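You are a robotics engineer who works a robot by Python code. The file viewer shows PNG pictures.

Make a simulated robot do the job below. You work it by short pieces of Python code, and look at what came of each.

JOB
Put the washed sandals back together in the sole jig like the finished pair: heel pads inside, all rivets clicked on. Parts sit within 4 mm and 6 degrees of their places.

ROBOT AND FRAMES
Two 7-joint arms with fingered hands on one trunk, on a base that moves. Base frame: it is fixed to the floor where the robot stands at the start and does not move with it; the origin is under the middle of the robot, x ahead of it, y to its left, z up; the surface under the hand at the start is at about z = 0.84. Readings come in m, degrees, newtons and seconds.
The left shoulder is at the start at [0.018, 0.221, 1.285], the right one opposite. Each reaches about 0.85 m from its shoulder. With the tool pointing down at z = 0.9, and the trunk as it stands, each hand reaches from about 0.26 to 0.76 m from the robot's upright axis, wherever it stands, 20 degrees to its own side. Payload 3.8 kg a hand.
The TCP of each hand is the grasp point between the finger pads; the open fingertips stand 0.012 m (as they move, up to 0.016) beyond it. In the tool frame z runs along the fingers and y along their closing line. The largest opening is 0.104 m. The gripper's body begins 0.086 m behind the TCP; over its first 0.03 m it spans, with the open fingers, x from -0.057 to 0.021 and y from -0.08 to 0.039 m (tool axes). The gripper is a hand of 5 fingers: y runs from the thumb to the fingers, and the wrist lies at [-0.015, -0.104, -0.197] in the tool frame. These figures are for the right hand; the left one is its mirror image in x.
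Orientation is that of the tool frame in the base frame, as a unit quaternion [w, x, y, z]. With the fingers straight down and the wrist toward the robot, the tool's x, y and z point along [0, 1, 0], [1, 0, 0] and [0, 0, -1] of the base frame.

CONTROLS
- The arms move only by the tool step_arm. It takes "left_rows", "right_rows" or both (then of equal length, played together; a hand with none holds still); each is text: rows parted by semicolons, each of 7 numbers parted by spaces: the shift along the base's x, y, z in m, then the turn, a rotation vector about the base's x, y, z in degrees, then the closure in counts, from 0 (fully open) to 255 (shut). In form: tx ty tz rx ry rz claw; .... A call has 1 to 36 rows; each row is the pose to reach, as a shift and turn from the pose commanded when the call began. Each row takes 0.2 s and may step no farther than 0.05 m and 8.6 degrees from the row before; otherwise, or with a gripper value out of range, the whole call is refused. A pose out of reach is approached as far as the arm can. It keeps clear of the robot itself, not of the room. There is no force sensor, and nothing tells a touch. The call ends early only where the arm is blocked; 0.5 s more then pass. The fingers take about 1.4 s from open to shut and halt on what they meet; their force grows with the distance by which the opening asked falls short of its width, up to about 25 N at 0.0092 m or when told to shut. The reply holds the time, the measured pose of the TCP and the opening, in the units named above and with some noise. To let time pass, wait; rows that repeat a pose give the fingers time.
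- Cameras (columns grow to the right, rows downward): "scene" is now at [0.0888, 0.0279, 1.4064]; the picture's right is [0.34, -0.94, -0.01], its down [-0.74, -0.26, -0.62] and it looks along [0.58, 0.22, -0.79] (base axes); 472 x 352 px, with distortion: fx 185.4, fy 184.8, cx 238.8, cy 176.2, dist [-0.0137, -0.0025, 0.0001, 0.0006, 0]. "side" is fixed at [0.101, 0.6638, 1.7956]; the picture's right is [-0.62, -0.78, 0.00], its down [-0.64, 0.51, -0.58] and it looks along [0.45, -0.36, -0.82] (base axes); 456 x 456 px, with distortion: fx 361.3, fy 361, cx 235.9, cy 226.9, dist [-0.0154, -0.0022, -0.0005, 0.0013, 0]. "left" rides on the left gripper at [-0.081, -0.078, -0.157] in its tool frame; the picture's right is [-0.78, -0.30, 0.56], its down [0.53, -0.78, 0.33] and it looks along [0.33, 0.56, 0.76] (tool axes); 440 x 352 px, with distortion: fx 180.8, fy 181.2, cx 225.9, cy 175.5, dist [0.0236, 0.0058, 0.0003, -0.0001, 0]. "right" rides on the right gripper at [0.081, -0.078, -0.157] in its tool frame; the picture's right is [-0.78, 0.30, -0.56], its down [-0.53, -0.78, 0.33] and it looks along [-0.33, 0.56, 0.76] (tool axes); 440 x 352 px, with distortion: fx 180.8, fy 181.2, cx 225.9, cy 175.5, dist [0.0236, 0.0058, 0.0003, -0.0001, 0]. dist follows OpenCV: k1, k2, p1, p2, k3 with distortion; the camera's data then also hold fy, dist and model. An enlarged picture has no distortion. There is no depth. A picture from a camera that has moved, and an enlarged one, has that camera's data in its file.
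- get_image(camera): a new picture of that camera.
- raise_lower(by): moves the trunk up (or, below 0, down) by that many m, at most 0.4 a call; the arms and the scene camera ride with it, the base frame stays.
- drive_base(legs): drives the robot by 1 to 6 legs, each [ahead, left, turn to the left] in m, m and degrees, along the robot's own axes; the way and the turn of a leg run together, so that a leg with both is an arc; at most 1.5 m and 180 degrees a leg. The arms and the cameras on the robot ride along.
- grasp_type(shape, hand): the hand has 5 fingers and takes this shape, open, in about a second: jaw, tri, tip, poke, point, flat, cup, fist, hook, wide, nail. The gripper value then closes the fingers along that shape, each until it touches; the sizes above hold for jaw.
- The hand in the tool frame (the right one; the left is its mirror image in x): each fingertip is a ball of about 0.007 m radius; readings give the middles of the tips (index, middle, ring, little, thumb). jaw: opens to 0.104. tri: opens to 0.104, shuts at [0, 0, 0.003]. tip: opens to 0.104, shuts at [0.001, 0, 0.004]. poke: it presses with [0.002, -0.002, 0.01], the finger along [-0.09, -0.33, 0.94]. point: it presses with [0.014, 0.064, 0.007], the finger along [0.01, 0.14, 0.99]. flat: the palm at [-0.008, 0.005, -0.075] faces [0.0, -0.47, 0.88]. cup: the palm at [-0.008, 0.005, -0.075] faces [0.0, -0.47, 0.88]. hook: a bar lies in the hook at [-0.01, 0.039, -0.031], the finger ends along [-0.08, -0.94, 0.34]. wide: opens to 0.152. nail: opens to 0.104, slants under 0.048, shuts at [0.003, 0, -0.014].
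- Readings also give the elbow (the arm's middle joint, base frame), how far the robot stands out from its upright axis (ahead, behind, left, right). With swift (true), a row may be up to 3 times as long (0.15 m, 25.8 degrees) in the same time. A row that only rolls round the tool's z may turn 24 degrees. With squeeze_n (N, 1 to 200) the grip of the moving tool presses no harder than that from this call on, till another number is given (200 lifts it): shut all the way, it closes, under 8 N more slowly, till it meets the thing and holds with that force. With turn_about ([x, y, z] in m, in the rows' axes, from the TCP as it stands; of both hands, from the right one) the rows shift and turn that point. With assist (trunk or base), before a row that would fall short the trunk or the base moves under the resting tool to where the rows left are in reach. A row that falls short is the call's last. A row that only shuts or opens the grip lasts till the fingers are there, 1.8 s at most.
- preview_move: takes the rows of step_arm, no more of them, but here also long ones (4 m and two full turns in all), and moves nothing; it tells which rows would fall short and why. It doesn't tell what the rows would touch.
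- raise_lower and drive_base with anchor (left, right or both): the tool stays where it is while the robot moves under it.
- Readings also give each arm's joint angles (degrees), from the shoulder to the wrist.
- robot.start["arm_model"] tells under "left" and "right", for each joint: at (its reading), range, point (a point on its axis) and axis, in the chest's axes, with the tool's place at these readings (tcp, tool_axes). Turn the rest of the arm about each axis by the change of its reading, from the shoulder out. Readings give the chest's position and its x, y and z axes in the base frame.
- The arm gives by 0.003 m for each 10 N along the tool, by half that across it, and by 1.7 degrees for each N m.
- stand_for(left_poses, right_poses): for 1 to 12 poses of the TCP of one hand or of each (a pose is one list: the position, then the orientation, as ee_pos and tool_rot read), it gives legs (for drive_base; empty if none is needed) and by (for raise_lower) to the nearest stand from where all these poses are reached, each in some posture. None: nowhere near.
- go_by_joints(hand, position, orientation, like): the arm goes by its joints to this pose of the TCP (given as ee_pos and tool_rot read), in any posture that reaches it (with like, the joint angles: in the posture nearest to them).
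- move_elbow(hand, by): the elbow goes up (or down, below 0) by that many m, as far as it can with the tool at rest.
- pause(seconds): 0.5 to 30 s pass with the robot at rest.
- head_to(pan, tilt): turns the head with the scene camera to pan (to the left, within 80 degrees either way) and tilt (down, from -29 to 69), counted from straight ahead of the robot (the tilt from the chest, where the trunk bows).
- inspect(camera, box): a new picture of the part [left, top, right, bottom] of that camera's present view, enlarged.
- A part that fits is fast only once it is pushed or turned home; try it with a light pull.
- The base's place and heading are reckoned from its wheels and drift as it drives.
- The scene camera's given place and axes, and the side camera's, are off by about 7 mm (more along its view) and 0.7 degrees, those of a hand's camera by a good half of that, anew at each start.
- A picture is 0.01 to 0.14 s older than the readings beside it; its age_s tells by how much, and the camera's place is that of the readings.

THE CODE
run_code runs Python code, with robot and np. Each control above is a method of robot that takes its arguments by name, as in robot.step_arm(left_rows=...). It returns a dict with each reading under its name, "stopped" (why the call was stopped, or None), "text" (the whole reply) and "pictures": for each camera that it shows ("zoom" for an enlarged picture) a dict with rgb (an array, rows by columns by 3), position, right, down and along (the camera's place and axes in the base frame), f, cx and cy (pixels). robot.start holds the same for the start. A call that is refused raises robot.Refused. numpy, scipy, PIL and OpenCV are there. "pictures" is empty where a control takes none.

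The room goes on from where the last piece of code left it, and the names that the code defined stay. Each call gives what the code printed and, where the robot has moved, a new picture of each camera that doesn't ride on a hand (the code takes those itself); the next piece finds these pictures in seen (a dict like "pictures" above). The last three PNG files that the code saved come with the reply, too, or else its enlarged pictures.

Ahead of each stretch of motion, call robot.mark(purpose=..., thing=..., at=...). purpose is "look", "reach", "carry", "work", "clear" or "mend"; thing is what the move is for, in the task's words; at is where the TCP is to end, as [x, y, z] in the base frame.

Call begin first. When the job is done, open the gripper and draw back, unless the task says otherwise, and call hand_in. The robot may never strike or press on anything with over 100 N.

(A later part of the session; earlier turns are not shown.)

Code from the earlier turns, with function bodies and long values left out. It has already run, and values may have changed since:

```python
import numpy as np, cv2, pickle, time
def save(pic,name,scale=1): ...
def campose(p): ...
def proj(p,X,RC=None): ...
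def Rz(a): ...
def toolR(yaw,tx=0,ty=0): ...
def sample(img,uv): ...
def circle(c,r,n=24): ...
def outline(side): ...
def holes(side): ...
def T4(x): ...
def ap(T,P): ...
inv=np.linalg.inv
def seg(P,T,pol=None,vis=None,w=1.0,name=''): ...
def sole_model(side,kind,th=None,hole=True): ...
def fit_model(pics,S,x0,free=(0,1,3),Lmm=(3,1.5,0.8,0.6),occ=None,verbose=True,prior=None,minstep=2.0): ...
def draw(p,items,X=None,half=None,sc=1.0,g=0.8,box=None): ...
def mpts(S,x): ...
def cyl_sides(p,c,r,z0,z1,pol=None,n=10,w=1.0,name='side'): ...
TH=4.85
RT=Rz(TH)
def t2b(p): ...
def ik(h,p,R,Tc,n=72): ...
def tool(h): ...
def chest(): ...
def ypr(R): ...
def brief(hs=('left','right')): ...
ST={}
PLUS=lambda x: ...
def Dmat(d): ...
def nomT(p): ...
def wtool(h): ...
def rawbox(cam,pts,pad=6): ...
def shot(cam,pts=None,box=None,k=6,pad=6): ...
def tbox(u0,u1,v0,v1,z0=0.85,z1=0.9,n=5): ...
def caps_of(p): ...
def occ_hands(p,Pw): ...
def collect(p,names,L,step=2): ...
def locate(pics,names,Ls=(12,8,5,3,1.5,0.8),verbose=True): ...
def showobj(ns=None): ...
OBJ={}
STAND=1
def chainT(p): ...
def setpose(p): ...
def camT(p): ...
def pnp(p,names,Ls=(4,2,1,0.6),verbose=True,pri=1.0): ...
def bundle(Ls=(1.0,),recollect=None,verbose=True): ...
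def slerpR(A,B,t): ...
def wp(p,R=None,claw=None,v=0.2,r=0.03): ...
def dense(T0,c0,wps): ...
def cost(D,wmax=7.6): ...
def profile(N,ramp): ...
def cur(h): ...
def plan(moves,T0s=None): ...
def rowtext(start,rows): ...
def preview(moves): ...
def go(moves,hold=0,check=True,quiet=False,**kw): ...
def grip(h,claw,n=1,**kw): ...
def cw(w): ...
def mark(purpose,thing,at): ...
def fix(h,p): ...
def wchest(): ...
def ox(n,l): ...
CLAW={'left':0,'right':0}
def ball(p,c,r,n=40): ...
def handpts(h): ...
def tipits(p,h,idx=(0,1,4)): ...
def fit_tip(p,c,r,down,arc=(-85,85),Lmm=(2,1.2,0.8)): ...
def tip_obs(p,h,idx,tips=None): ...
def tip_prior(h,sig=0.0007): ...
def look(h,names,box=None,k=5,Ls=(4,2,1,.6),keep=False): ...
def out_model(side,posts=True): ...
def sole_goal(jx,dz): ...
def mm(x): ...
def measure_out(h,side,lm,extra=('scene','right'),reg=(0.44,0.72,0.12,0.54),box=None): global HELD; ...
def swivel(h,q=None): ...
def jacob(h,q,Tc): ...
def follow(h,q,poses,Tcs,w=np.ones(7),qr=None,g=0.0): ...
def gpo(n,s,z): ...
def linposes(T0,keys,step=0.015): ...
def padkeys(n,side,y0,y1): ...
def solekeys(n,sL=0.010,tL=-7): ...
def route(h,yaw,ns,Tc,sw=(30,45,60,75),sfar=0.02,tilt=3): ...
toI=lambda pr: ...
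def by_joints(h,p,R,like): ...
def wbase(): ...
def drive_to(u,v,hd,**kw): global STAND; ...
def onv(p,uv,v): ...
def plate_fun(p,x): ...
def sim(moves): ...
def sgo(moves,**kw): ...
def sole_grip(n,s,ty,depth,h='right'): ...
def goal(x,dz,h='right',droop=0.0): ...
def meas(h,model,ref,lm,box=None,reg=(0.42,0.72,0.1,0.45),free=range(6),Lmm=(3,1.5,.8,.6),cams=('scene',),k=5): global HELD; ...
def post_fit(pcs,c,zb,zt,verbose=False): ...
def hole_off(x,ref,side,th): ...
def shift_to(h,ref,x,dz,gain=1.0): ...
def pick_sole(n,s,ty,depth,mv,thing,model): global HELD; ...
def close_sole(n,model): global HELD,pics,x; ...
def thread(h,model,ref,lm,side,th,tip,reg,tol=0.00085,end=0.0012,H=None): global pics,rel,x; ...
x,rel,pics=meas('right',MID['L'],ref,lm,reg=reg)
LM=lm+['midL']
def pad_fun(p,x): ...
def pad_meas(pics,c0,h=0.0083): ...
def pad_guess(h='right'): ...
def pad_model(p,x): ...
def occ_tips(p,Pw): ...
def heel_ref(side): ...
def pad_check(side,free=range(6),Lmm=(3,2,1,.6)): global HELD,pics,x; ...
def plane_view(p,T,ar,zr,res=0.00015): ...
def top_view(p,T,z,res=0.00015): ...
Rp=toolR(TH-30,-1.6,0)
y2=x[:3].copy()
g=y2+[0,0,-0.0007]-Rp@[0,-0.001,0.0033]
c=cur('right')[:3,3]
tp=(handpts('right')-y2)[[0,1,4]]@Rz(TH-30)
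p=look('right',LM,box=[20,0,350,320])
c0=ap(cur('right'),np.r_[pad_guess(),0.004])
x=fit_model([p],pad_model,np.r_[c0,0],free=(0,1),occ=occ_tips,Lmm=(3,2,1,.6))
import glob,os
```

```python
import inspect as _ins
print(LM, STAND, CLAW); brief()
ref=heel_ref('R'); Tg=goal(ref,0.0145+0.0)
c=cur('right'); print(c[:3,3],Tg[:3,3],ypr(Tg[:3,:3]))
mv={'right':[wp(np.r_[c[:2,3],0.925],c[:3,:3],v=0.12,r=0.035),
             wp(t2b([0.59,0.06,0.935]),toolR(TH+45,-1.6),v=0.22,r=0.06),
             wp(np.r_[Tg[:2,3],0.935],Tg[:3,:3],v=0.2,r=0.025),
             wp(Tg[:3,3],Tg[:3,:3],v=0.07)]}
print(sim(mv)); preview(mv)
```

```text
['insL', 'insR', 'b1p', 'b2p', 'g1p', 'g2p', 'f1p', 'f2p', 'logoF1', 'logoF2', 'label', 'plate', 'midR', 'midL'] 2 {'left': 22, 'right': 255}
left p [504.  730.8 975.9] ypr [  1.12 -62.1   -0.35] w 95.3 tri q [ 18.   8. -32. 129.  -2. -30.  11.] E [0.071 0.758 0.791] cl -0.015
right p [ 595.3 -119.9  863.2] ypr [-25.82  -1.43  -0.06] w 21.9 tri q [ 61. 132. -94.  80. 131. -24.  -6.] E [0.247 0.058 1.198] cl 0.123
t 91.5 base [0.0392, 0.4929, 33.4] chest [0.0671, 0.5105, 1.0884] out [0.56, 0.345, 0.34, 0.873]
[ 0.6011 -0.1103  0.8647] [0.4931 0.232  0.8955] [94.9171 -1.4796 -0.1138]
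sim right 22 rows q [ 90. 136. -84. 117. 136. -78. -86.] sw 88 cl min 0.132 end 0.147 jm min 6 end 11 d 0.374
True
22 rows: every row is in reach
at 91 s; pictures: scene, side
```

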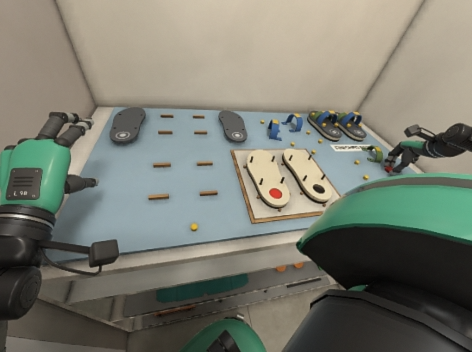

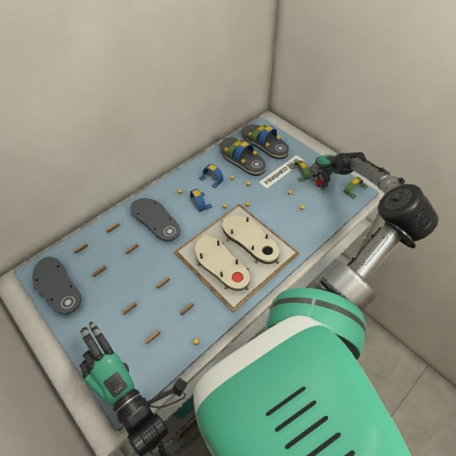

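```python
mark('carry','heel pad',goal(ref,0.0005)[:3,3])
go(mv,squeeze_n=10)
b=pad_check('R')
```

```text
right 22 rows; off [ 3.2 -2.2 -4.7] [ 0.45  0.05 -0.23]
right p [494.9 221.4 889.7] ypr [93.95 -2.   -0.08] w 19.9 tri q [ 89. 135. -85. 117. 136. -77. -87.] E [0.198 0.041 1.128] cl 0.142
t 96.4 base [0.0391, 0.4929, 33.4] chest [0.0674, 0.5098, 1.0899] out [0.56, 0.345, 0.34, 0.641]
pnp right [ 0.03  0.03 -0.05] [0.41 1.45 1.02] n 518 in 457 med 0.27
right true [496.33 231.72 890.83] [94.79 -2.02 -0.13]
pnp scene [0.   0.04 0.01] [ 0.31 -0.66  0.05] n 665 in 657 med 0.25
[498.76 228.94 886.35  94.72   0.4    0.24] right n=26 in=24 med=0.09 | scene n=32 in=11 med=0.79
in hand change [ 0.6   0.9  -0.27  0.    0.42  0.78]
underside from pocket [3.77 0.27 0.02] tilt [0.4 0.2]
at 96 s; pictures: scene, side, a.png
```

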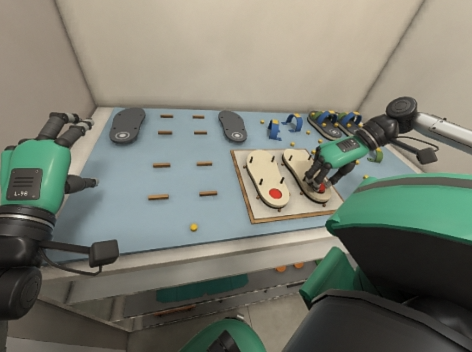

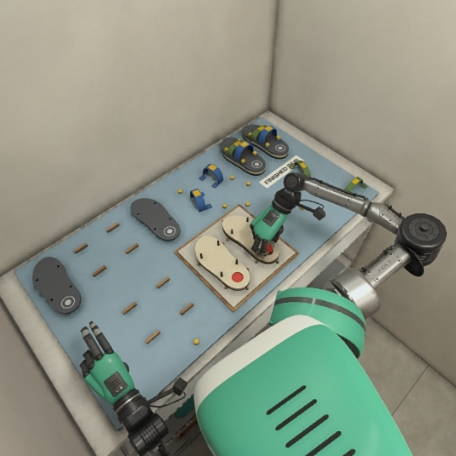

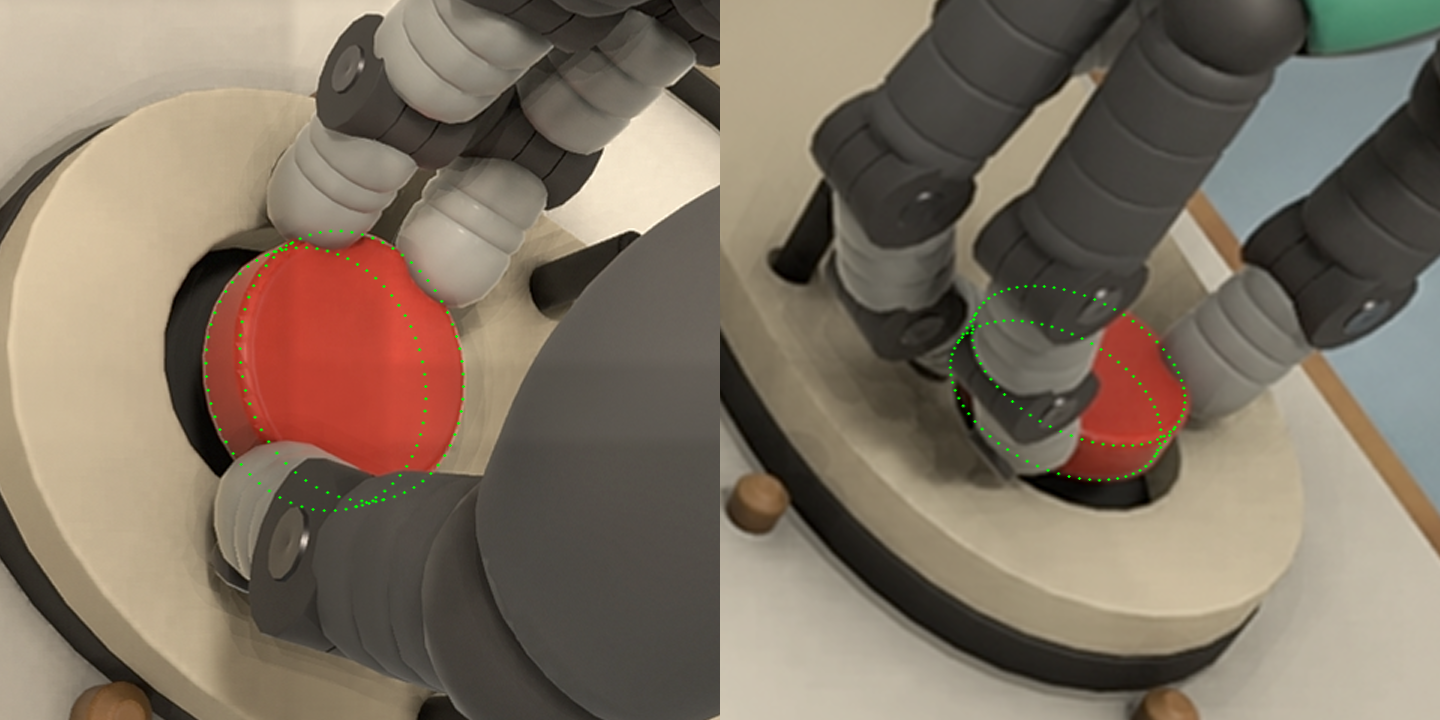

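```python
c=cur('right'); p1=c[:3,3]-np.r_[b[:2],0]+[0,0,0.0015]
go({'right':[wp(p1,toolR(TH+90,-1.6),v=0.03)]})
b=pad_check('R')
```

```text
right 2 rows; off [0.6 0.4 1.9] [ 0.   -0.11  0.01]
right p [491.8 221.3 893.1] ypr [94.03 -1.57 -0.06] w 19.9 tri q [ 89. 136. -84. 118. 136. -77. -86.] E [0.196 0.043 1.13 ] cl 0.145
t 97.1 base [0.0391, 0.4929, 33.4] chest [0.0675, 0.5098, 1.0899] out [0.56, 0.345, 0.34, 0.638]
pnp right [-0.04 -0.05  0.03] [-0.06  1.03 -0.79] n 489 in 430 med 0.31
right true [492.65 230.82 892.15] [94.79 -1.52 -0.01]
pnp scene [0.   0.04 0.01] [ 0.32 -0.69  0.04] n 673 in 665 med 0.26
[495.04 227.85 887.89  94.73   0.95   0.54] right n=28 in=26 med=0.13 | scene n=28 in=15 med=0.50
in hand change [-0.03 -0.14  0.2   0.    0.43 -0.19]
underside from pocket [-0.12 -0.55  1.56] tilt [0.9 0.5]
at 97 s; pictures: scene, side, a.png
```

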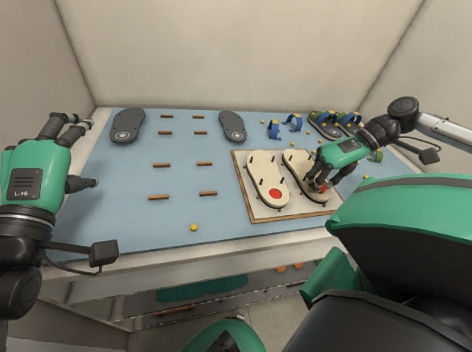

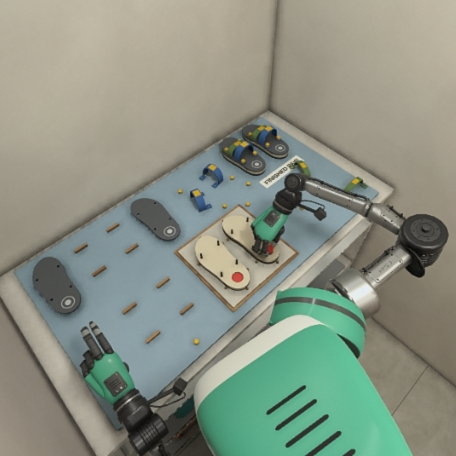

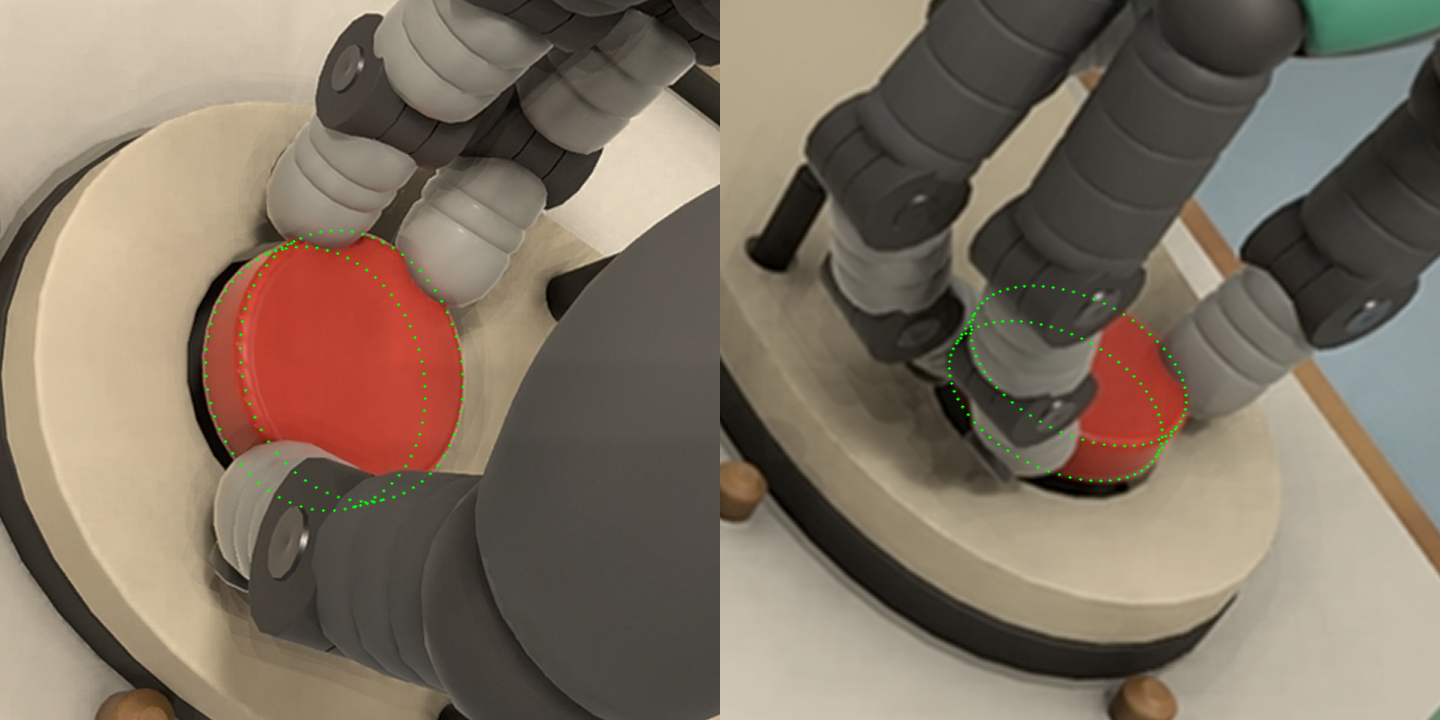

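```python
c=cur('right'); p1=c[:3,3]-np.r_[b[:2]*0.8,0]+[0,0,-0.0042]
go({'right':[wp(p1,c[:3,:3],v=0.02)]})
b=pad_check('R')
print((handpts('right')[[0,1,4],2]-np.array([.007,.007,.008])-heel_ref('R')[2])*1000)
```

```text
right 3 rows; off [-1.4 -0.   0.9] [-0.23  0.09 -0.06]
right p [490.5 221.7 889.8] ypr [93.97 -1.36  0.04] w 20.9 tri q [ 89. 136. -85. 118. 135. -77. -86.] E [0.195 0.039 1.127] cl 0.143
t 97.8 base [0.0392, 0.4929, 33.4] chest [0.0674, 0.5098, 1.0899] out [0.56, 0.345, 0.34, 0.638]
pnp right [ 0.09  0.14 -0.04] [0.44 0.1  0.03] n 479 in 417 med 0.35
right true [492.06 230.9  890.2 ] [94.79 -1.49 -0.06]
pnp scene [-0.    0.04  0.  ] [ 0.4  -0.66  0.08] n 660 in 651 med 0.25
[493.91 227.32 885.83  94.73  -5.35  -1.38] right n=34 in=20 med=0.31 | scene n=27 in=18 med=0.52
in hand change [-0.55 -0.61 -0.12  0.   -6.25 -1.95]
underside from pocket [-0.24 -0.66 -0.46] tilt [-5.4 -1.4]
[2.2965 2.0798 0.8302]
at 98 s; pictures: scene, side, a.png
```

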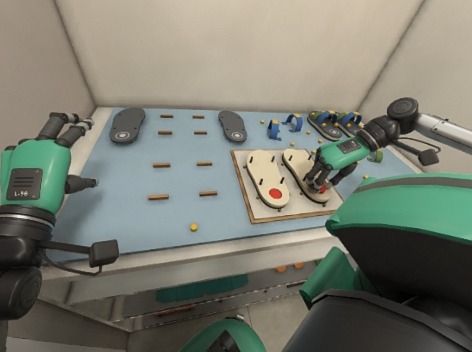

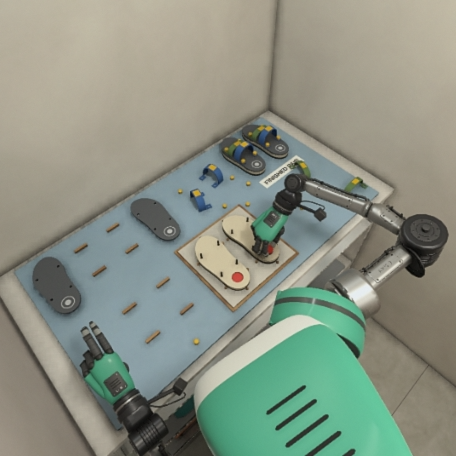

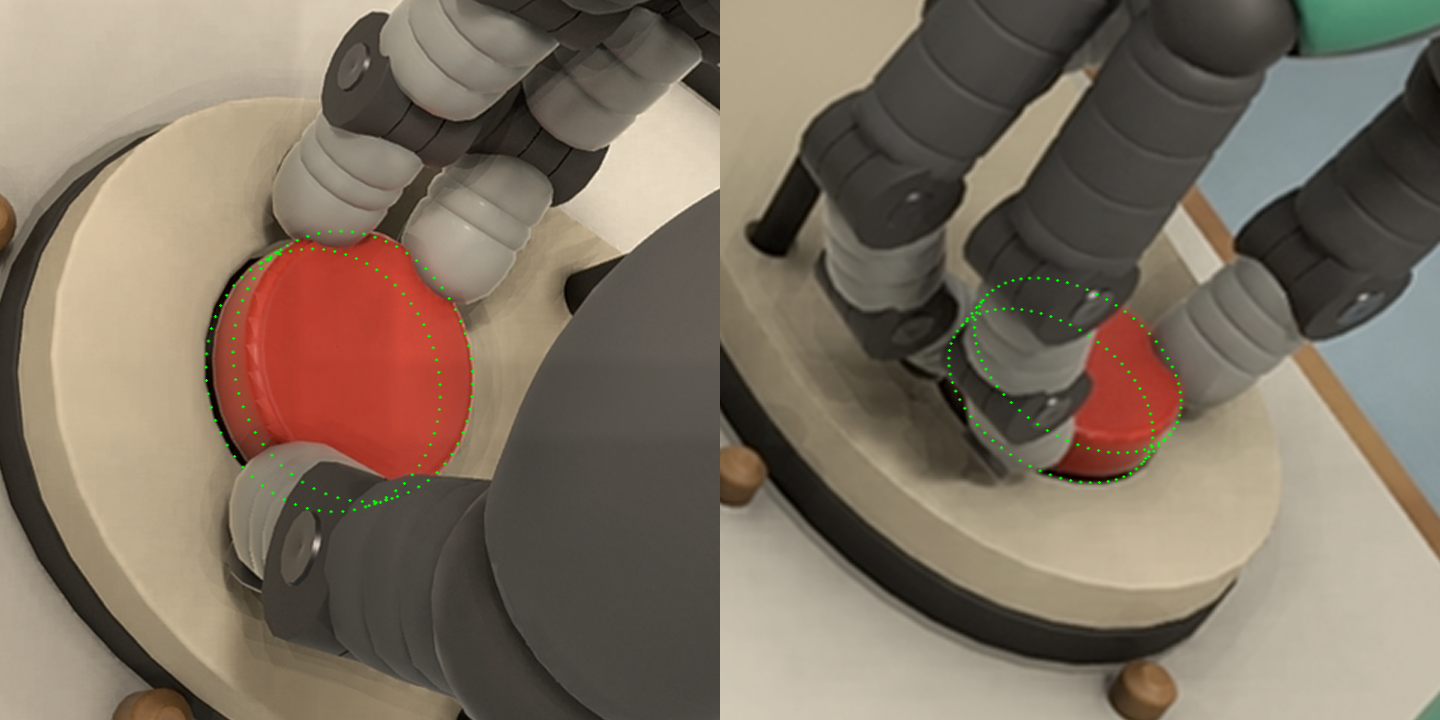

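```python
p,ps=pics
hr=heel_ref('R'); rim=circle(hr[:3],0.0169,72)[0]
pz=shot('side',tbox(0.46,0.7,0.1,0.4),k=6); pnp(pz,LM)
save(np.hstack([draw(p,[(rim,(0,255,0))],X=hr[:3]+[0,0,.005],half=150,sc=2.6),draw(ps,[(rim,(0,255,0))],X=hr[:3]+[0,0,.005],half=75,sc=5.2)]),'a.png')
save(draw(pz,[(rim,(0,255,0))],X=hr[:3]+[0,0,.005],half=70,sc=6),'b.png')
print(np.array(ST['right_fingertips'])*1000)
```

```text
pnp side [-0.   -0.01  0.01] [ 0.04 -0.11  0.01] n 752 in 730 med 0.24
[[  8.8  13.    4.4]
 [ -9.5  15.4   4.7]
 [-24.8  -3.9 -65.6]
 [-37.2  -4.8 -70.7]
 [ -0.7 -24.5   3.9]]
at 98 s; pictures: a.png, b.png
```

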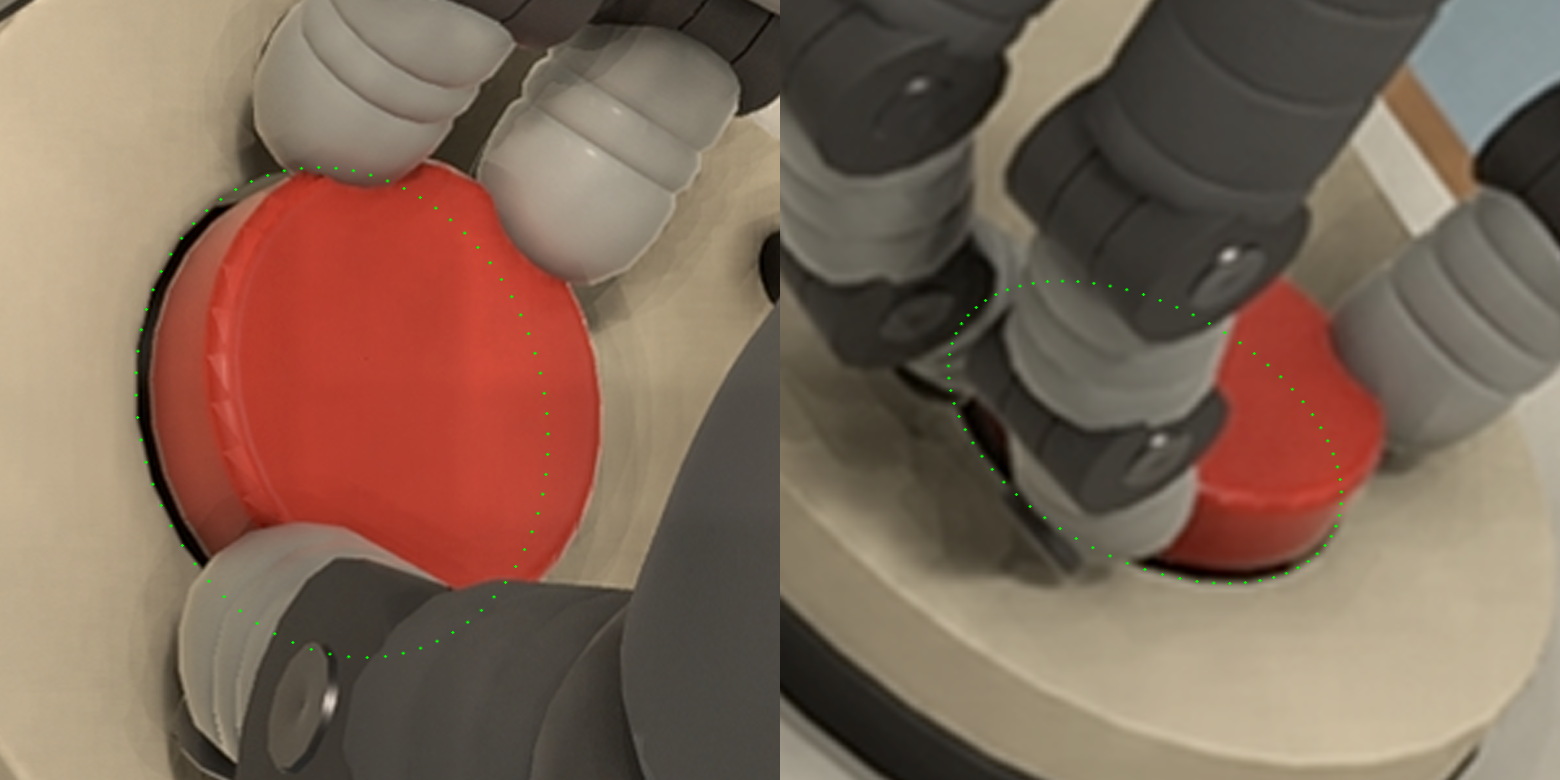

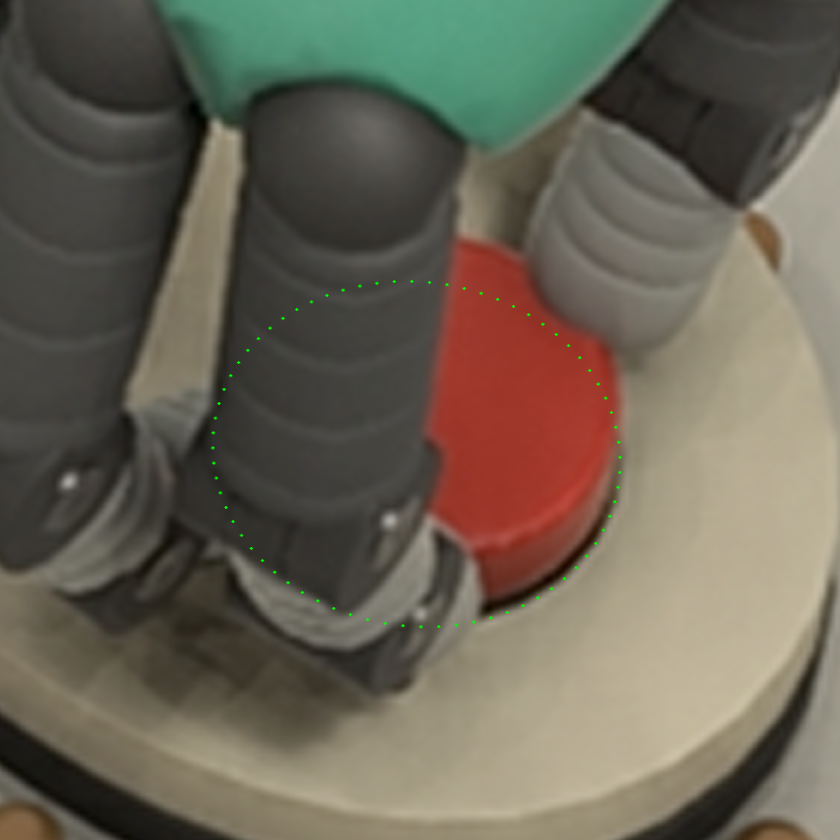

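```python
c=cur('right'); p1=c[:3,3]+np.array([0.0009,0.0009,-0.0003])
go({'right':[wp(p1,c[:3,:3],v=0.02)]})
b=pad_check('R')
p,ps=pics
pz=shot('side',tbox(0.46,0.7,0.1,0.4),k=6); pnp(pz,LM)
save(np.hstack([draw(p,[(rim,(0,255,0))],X=hr[:3]+[0,0,.005],half=150,sc=2),draw(ps,[(rim,(0,255,0))],X=hr[:3]+[0,0,.005],half=75,sc=4),draw(pz,[(rim,(0,255,0))],X=hr[:3]+[0,0,.005],half=60,sc=5)]),'a.png')
```

```text
right 2 rows; off [-0.4 -1.6 -0.2] [-0.18 -0.04 -0.06]
right p [491.  221.  889.3] ypr [93.91 -1.17  0.02] w 20.9 tri q [ 89. 136. -85. 118. 135. -77. -86.] E [0.199 0.043 1.13 ] cl 0.143
t 98.6 base [0.0391, 0.4929, 33.4] chest [0.0671, 0.5098, 1.0899] out [0.56, 0.345, 0.34, 0.638]
pnp right [ 0.08  0.11 -0.02] [0.92 1.11 0.61] n 464 in 420 med 0.33
right true [492.98 231.08 890.18] [94.73 -1.29 -0.06]
pnp scene [-0.02  0.05 -0.01] [ 0.41 -0.59  0.09] n 641 in 634 med 0.24
[494.65 227.31 885.07  94.66  -7.88  -1.18] right n=27 in=17 med=0.29 | scene n=27 in=17 med=0.62
in hand change [-0.17 -0.17 -0.75  0.   -2.53  0.  ]
underside from pocket [ 0.91 -0.77 -1.17] tilt [-7.9 -1.2]
pnp side [-0.01 -0.01  0.01] [ 0.02 -0.12  0.16] n 750 in 727 med 0.22
at 99 s; pictures: scene, side, a.png
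```

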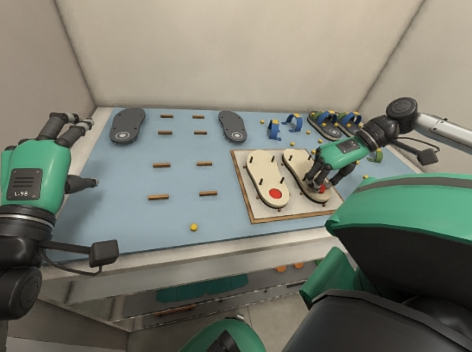

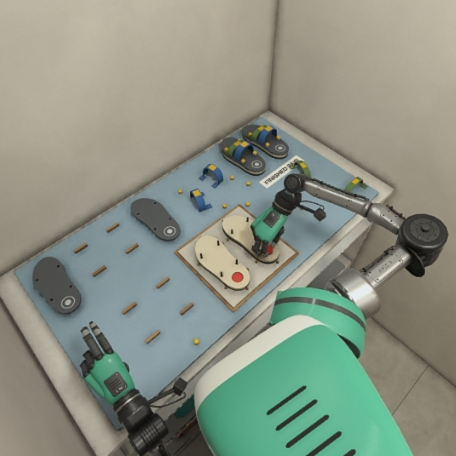

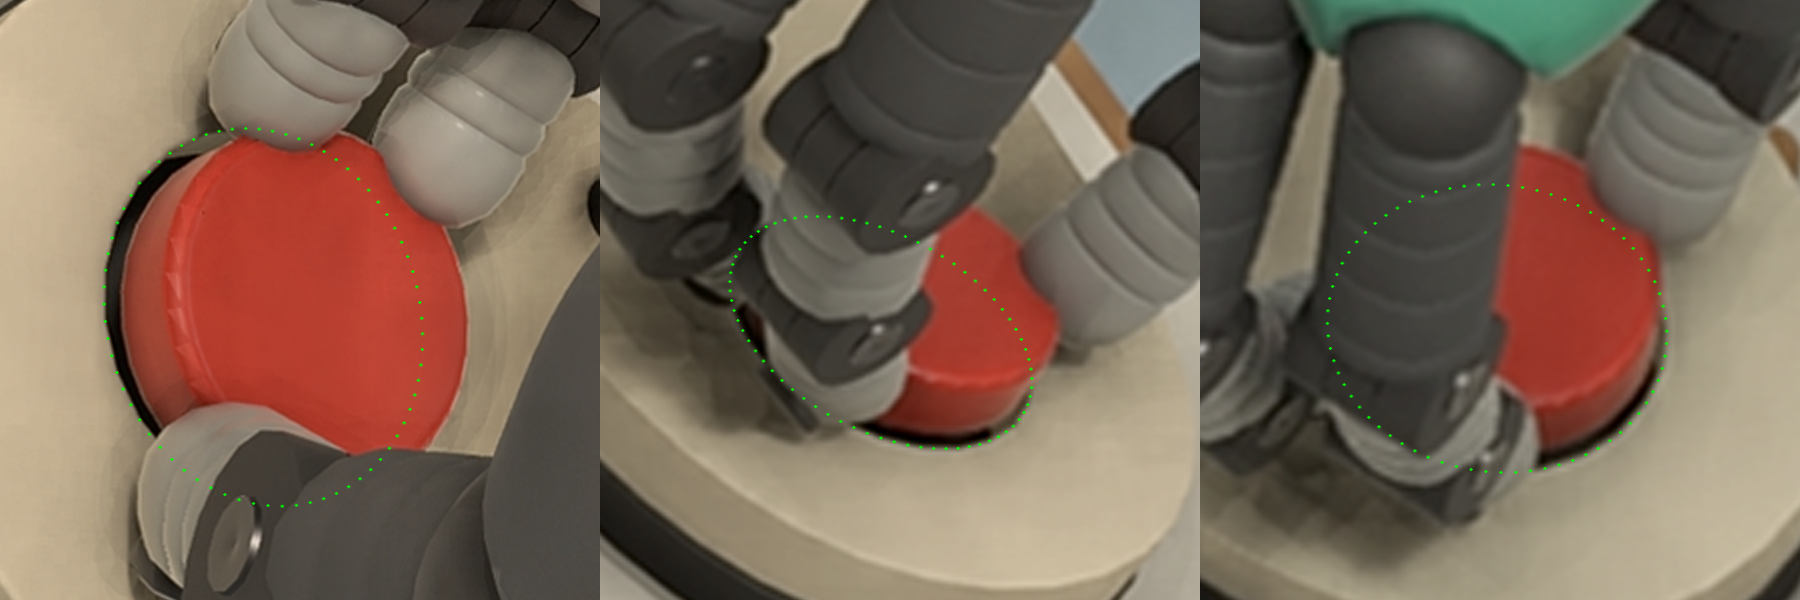

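```python
def pad_model2(p,x):
    T=T4(x); C=ap(inv(T),campose(p)[1]); pp={'Rc':np.eye(3),'Cc':C,'position':C}
    return [seg(*circle([0,0,-0.0008],0.0157,96),pol=[-1,1,1],vis='back',name='top'),seg(*circle([0,0,-0.0011],0.0157,96),pol=[-1,0,0],vis='front',name='topf')]+cyl_sides(pp,(0,0),0.0157,-0.0075,-0.002,[-1,1,1],n=5)
def occ_grey(p,Pw):
    # hidden where the picture 3 px inside the pad is not red
    uv=proj(p,Pw); c=proj(p,x[:3]-[0,0,0.002]); d=c-uv; d/=np.linalg.norm(d,axis=1,keepdims=True)
    col=sample(p['rgb'].astype(np.float32),uv+d*4); out=sample(p['rgb'].astype(np.float32),uv-d*4)
    red=lambda c_:(c_[:,0]>1.6*c_[:,1])
    grey=(abs(out[:,0]-out[:,2])<0.17*out[:,0])
    return ~red(col)|grey
x2=fit_model([p,ps,pz],pad_model2,np.r_[x[:4],0,0],free=[0,1,2,4,5],occ=occ_grey,Lmm=(1.5,1,.6,.5),minstep=1.0)
b2=ap(T4(x2),[0,0,-0.0098])-hr[:3]; print('underside',(b2@RT*1000).round(2),x2[4:])
E=ap(T4(x2),circle([0,0,-0.0098],0.0157,8)[0])-hr[:3]; print((np.c_[E@RT,np.hypot(E[:,0],E[:,1])]*1000).round(1))
save(np.hstack([draw(q,[(mpts(pad_model2(q,x2),x2),(0,255,0))],X=hr[:3]+[0,0,.005],half=h_,sc=300/h_) for q,h_ in((p,150),(ps,75),(pz,60))]),'a.png')
```

```text
[495.73 228.17 885.78  94.66   1.22   1.64] right n=63 in=43 med=0.36 | scene n=46 in=35 med=0.27 | side n=40 in=35 med=0.41
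underside [ 0.55 -0.48 -0.84] [1.217  1.6443]
[[  0.6  15.2  -1.3  15.2]
 [-10.5  10.7  -0.9  15. ]
 [-15.1  -0.4  -0.5  15.2]
 [-10.6 -11.5  -0.3  15.7]
 [  0.5 -16.2  -0.4  16.2]
 [ 11.6 -11.6  -0.8  16.4]
 [ 16.2  -0.5  -1.2  16.3]
 [ 11.7  10.6  -1.4  15.8]]
at 99 s; pictures: a.png
```

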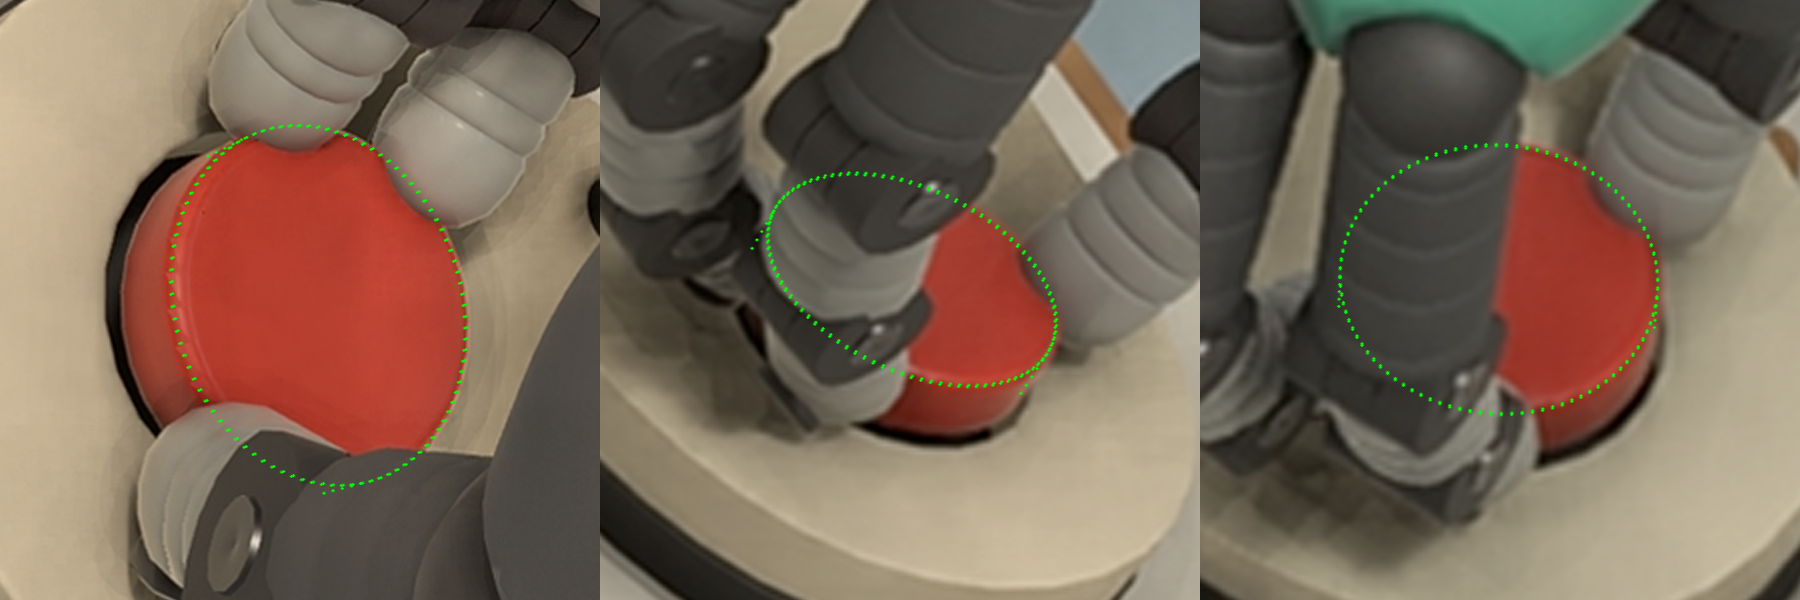

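```python
mark('clear','heel pad',cur('right')[:3,3])
grip('right',cw(0.046))
p=look('right',LM,box=[30,20,350,320],k=6); ps=shot('scene',tbox(0.42,0.72,0.1,0.5),k=6); pnp(ps,LM)
save(np.hstack([draw(q,[(rim,(0,255,0))],X=hr[:3]+[0,0,.005],half=h_,sc=350/h_) for q,h_ in((p,200),(ps,100))]),'a.png')
```

```text
right w 51.7 [[9.2, 30.2, 4.1], [-9.5, 29.9, 4.3], [-25.8, -6.1, -55.6], [-37.2, -8.8, -62.7], [-0.4, -39.2, 3.1]]
pnp right [0.08 0.13 0.  ] [ 0.77 -0.72 -0.05] n 479 in 416 med 0.36
right true [493.16 230.93 889.37] [94.8  -1.4  -0.05]
pnp scene [-0.06  0.08 -0.03] [ 0.27 -0.17  0.91] n 654 in 634 med 0.29
at 100 s; pictures: scene, side, a.png
```

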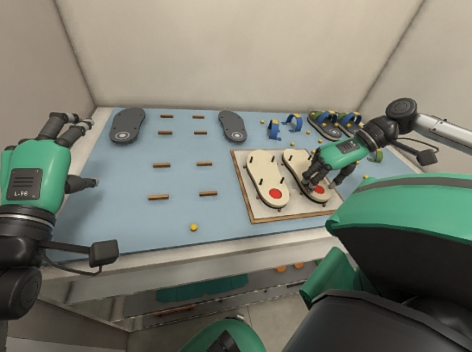

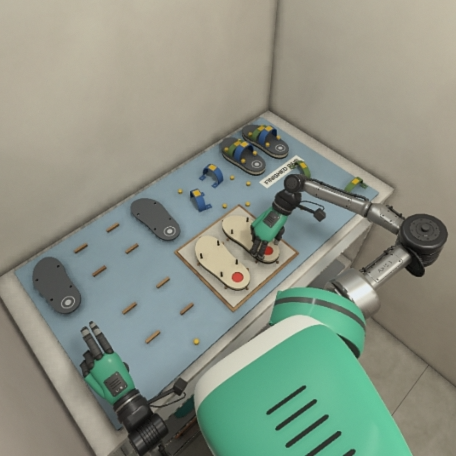

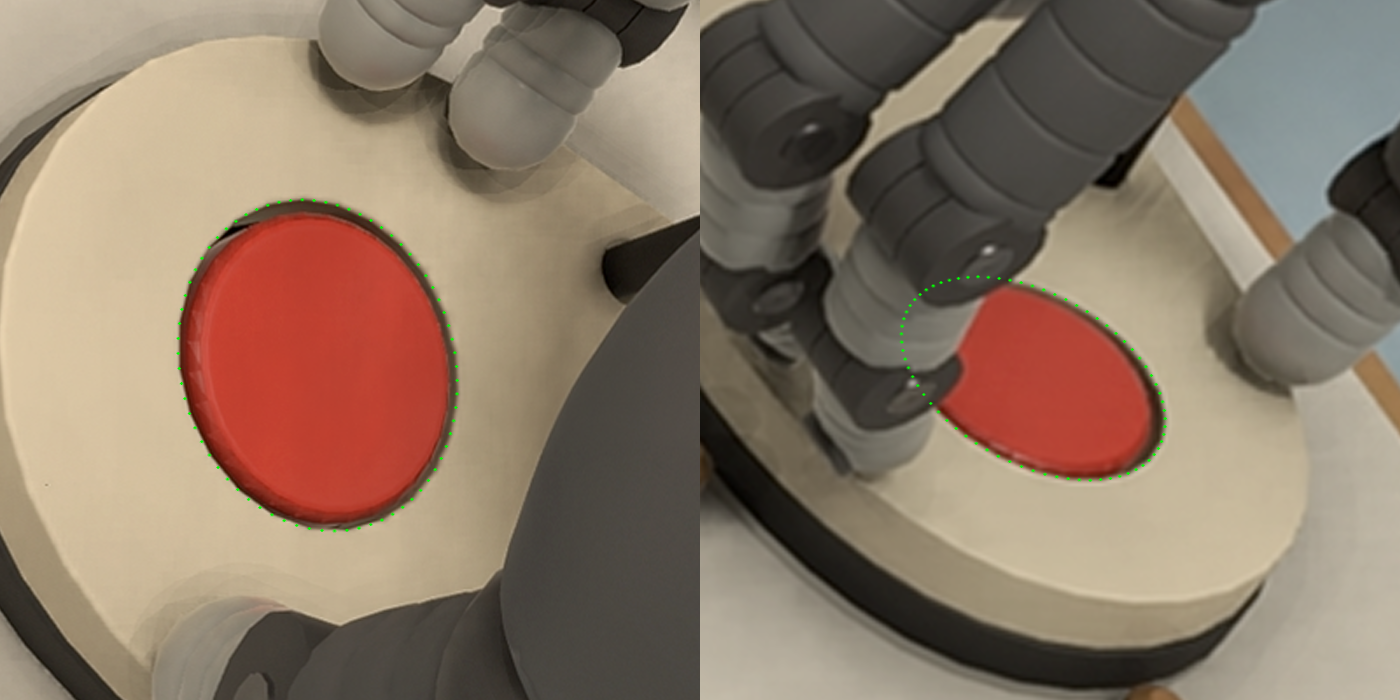

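```python
Tc=wchest(); q0=np.array(ST['right_joint angles'])
showobj(['insR','insL','outR','outL','midR','midL'])
for n in('insR','insL'):
    for s in(0.005,0.02,0.035,0.05):
        for ty in(0,-5,-9,-13):
            g,Rg=sole_grip(n,s,ty,0.0036); Q,d=ik('right',g,Rg,Tc,36)
            print(n,s,ty,'d %.4f'%d,end=' | ')
        print()
Q_,_=outline('R'); 
for s in(0,0.01,0.02,0.03,0.04,0.05,0.06):
    l=Q_[Q_[:,1]>0];r_=Q_[Q_[:,1]<0]; l=l[np.argsort(l[:,0])];r_=r_[np.argsort(r_[:,0])]
    print(s,np.interp(s,*l.T).round(4),np.interp(s,*r_.T).round(4))
print(Q_[:,0].min(),Q_[:,0].max())
# centre of area
x_,y_=Q_[:,0],Q_[:,1]; cr=x_*np.roll(y_,-1)-np.roll(x_,-1)*y_; print('centroid',((x_+np.roll(x_,-1))*cr).sum()/(3*cr.sum()))
```

```text
insR [781.27 420.88 868.69   4.93]
insL [752.34 771.87 868.64   4.92]
outR [527.77 231.76 866.66   4.98]
outL [515.87 357.35 866.64   4.72]
midR [528.77 230.81 876.83   4.91]
midL [515.09 357.86 876.52   4.63]
insR 0.005 0 d 0.5908 | insR 0.005 -5 d 0.5734 | insR 0.005 -9 d 0.5596 | insR 0.005 -13 d 0.5458 | 
insR 0.02 0 d 0.6057 | insR 0.02 -5 d 0.5883 | insR 0.02 -9 d 0.5745 | insR 0.02 -13 d 0.5608 | 
insR 0.035 0 d 0.6207 | insR 0.035 -5 d 0.6033 | insR 0.035 -9 d 0.5894 | insR 0.035 -13 d 0.5757 | 
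insR 0.05 0 d 0.6356 | insR 0.05 -5 d 0.6182 | insR 0.05 -9 d 0.6043 | insR 0.05 -13 d 0.5906 | 
insL 0.005 0 d 0.6430 | insL 0.005 -5 d 0.6271 | insL 0.005 -9 d 0.6144 | insL 0.005 -13 d 0.6019 | 
insL 0.02 0 d 0.6570 | insL 0.02 -5 d 0.6410 | insL 0.02 -9 d 0.6283 | insL 0.02 -13 d 0.6158 | 
insL 0.035 0 d 0.6711 | insL 0.035 -5 d 0.6550 | insL 0.035 -9 d 0.6423 | insL 0.035 -13 d 0.6296 | 
insL 0.05 0 d 0.6850 | insL 0.05 -5 d 0.6688 | insL 0.05 -9 d 0.6560 | insL 0.05 -13 d 0.6433 | 
0 0.0396 -0.0393
0.01 0.0393 -0.0398
0.02 0.0391 -0.0408
0.03 0.0392 -0.0421
0.04 0.0398 -0.0435
0.05 0.041 -0.0449
0.06 0.0429 -0.046
-0.06969103778825977 0.1424701895243084
centroid 0.0385358857216197
at 100 s; pictures: none, as the robot has not moved
```

```python
n='insR'; s_,ty_,dep=0.035,-3,0.0036
g,Rg=sole_grip(n,s_,ty_,dep); c=cur('right')
mv={'right':[wp(np.r_[c[:2,3],0.93],c[:3,:3],v=0.12,r=0.03),
             wp(np.r_[g[:2],0.93],Rg,claw=cw(0.096),v=0.22,r=0.035),
             wp(g+[0,0,0.018],Rg,v=0.1)]}
print(sim(mv),preview(mv))
INS={k:sole_model(k,'ins') for k in 'LR'}
pick_sole(n,s_,ty_,dep,mv,'right insole',INS['R'])
```

```text
sim right 14 rows q [ 92.  54. -62.  34. 108. -88. -83.] sw 62 cl min 0.097 end 0.097 jm min 11 end 27 d 0.610
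14 rows: every row is in reach
True True
sim right 14 rows q [ 92.  54. -62.  34. 108. -88. -83.] sw 62 cl min 0.097 end 0.097 jm min 11 end 27 d 0.610
right 14 rows; off [ 1.8 -0.3  1.3] [-0.2   0.21  0.18]
right p [818.6 409.1 887.5] ypr [94.33 -0.58 -2.7 ] w 95.9 tri q [ 92.  52. -59.  32. 104. -89. -83.] E [0.525 0.23  1.062] cl 0.098
t 103.5 base [0.0391, 0.4929, 33.4] chest [0.0675, 0.5099, 1.0899] out [0.667, 0.345, 0.34, 0.654]
swivel 58.896822191619414
pnp right [ 0.05  0.   -0.03] [0.53 1.24 0.15] n 323 in 298 med 0.19
right true [817.38 423.67 887.69] [95.17 -0.61 -2.71]
tips in sole frame [[ 27.8  54.7  15.2]
 [ 44.8  54.5  16. ]
 [ 35.9 -56.7  15.1]]
sim right 4 rows q [ 89.  54. -58.  34. 106. -87. -84.] sw 60 cl min 0.088 end 0.088 jm min 26 end 28 d 0.610
right 4 rows; off [-2.4  0.8  1.6] [ 0.11 -0.23 -0.26]
right p [814.9 408.5 870.7] ypr [93.83 -0.97 -3.24] w 95.9 tri q [ 89.  56. -62.  37. 109. -86. -83.] E [0.521 0.215 1.052] cl 0.089
t 104.6 base [0.0392, 0.4929, 33.4] chest [0.0673, 0.5098, 1.0903] out [0.662, 0.345, 0.34, 0.655]
pnp right [-0.05  0.03 -0.03] [ 1.28 -0.84 -0.58] n 287 in 261 med 0.19
right true [814.65 420.7  870.12] [94.6  -0.94 -3.29]
tips in sole frame [[ 25.4  52.1  -2.1]
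 [ 42.4  51.7  -1.2]
 [ 32.4 -59.4  -2.8]]
right w 81.2 [[9.1, 46.7, 4.2], [-9.0, 48.8, 3.9], [-25.2, -6.3, -56.0], [-35.7, -8.3, -63.2], [0.1, -47.7, 3.1]]
pnp right [-0.02  0.04  0.03] [ 1.04 -1.2  -0.63] n 290 in 274 med 0.20
right true [814.69 420.53 869.6 ] [94.59 -1.01 -3.24]
pnp scene [-0.    0.05  0.  ] [ 0.13 -0.52  0.24] n 594 in 557 med 0.29
[781.07 418.84 869.31   4.27   0.44   0.24] right n=203 in=174 med=0.25 | scene n=254 in=246 med=0.21
in hand change [-0.07 -1.79  0.62 -0.63  0.39  0.21]
rel [-0.38 -2.02  0.62 -0.66  0.44  0.24]
tips in sole frame [[ 24.5  45.9  -3.8]
 [ 42.6  48.1  -2.4]
 [ 34.  -48.5  -3.1]]
at 106 s; pictures: scene, side, a.png
```

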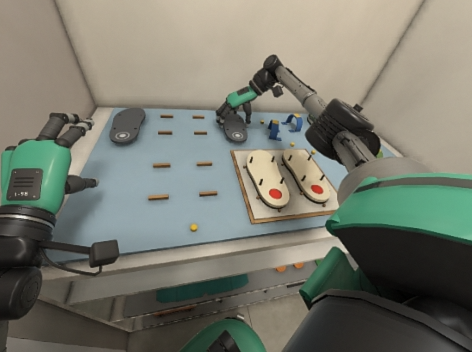

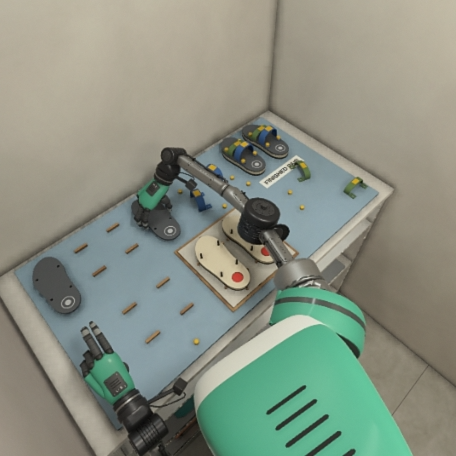

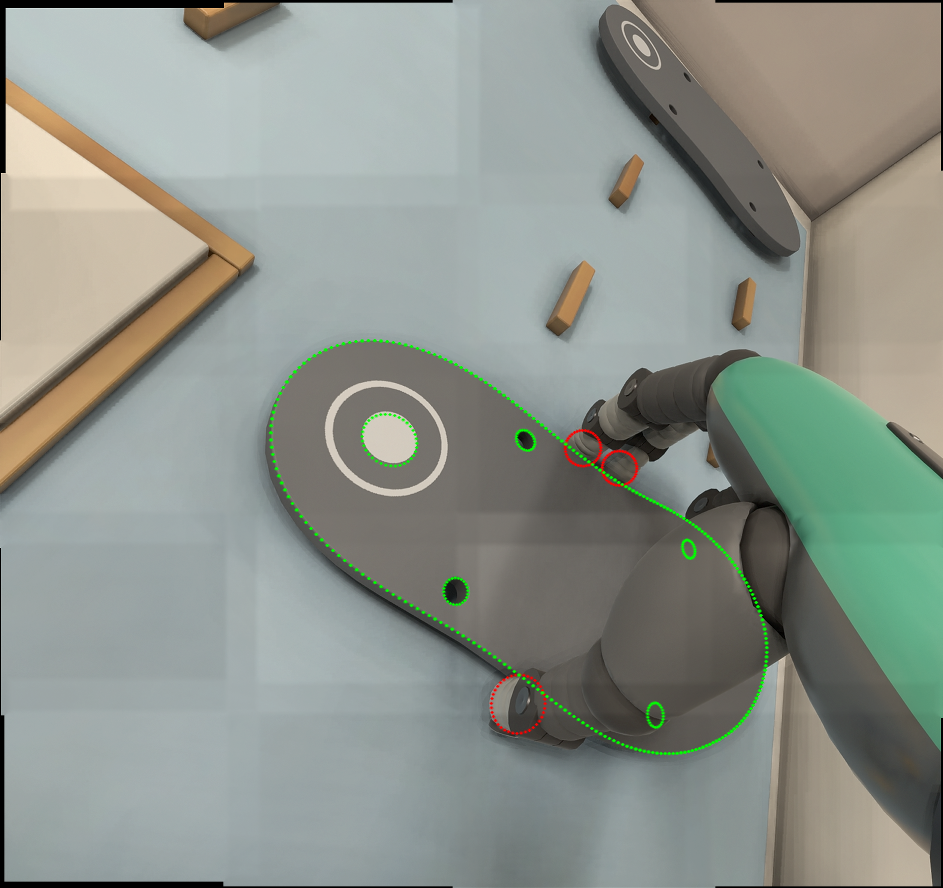

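```python
ps=shot('scene',tbox(0.42,0.72,0.1,0.45),k=6); pnp(ps,LM)
pz=shot('side',tbox(0.42,0.72,0.1,0.45),k=6); pnp(pz,LM)
for side in 'RL':
    for h_ in holes(side):
        c0=ox('out'+side,[*h_,0]); xy=post_fit([ps,pz],c0,0.8768,0.8955); print(side,((xy-c0[:2])*1000).round(2))
ref=OBJ['outR']['x']+[0,0,0.018,0,0,0]
Tg=goal(ref,0.019+0.010); c=cur('right')
mv={'right':[wp(np.r_[c[:2,3],0.93],c[:3,:3],v=0.1,r=0.035),
             wp(np.r_[Tg[:2,3],0.932],Tg[:3,:3],v=0.2,r=0.02),
             wp(Tg[:3,3],Tg[:3,:3],v=0.06)]}
print(Tg[:3,3],sim(mv),preview(mv))
```

```text
pnp scene [0.02 0.09 0.1 ] [ 0.45 -0.23 -0.02] n 497 in 468 med 0.33
pnp side [0.01 0.03 0.12] [0.07 0.43 0.22] n 454 in 433 med 0.33
R [-0.96  0.17]
R [-0.36  1.72]
R [ 1.3  -0.14]
R [-0.27 -0.24]
L [-0.53 -0.03]
L [-0.31  0.03]
L [-0.35  0.14]
L [-0.21  0.2 ]
sim right 14 rows q [ 81. 126. -75. 107. 139. -75. -88.] sw 91 cl min 0.090 end 0.169 jm min 21 end 21 d 0.419
14 rows: every row is in reach
[0.5614 0.2339 0.9141] True True
at 106 s; pictures: scene, side, 2022_zoom.png, 2023_zoom.png, 2024_zoom.png
```

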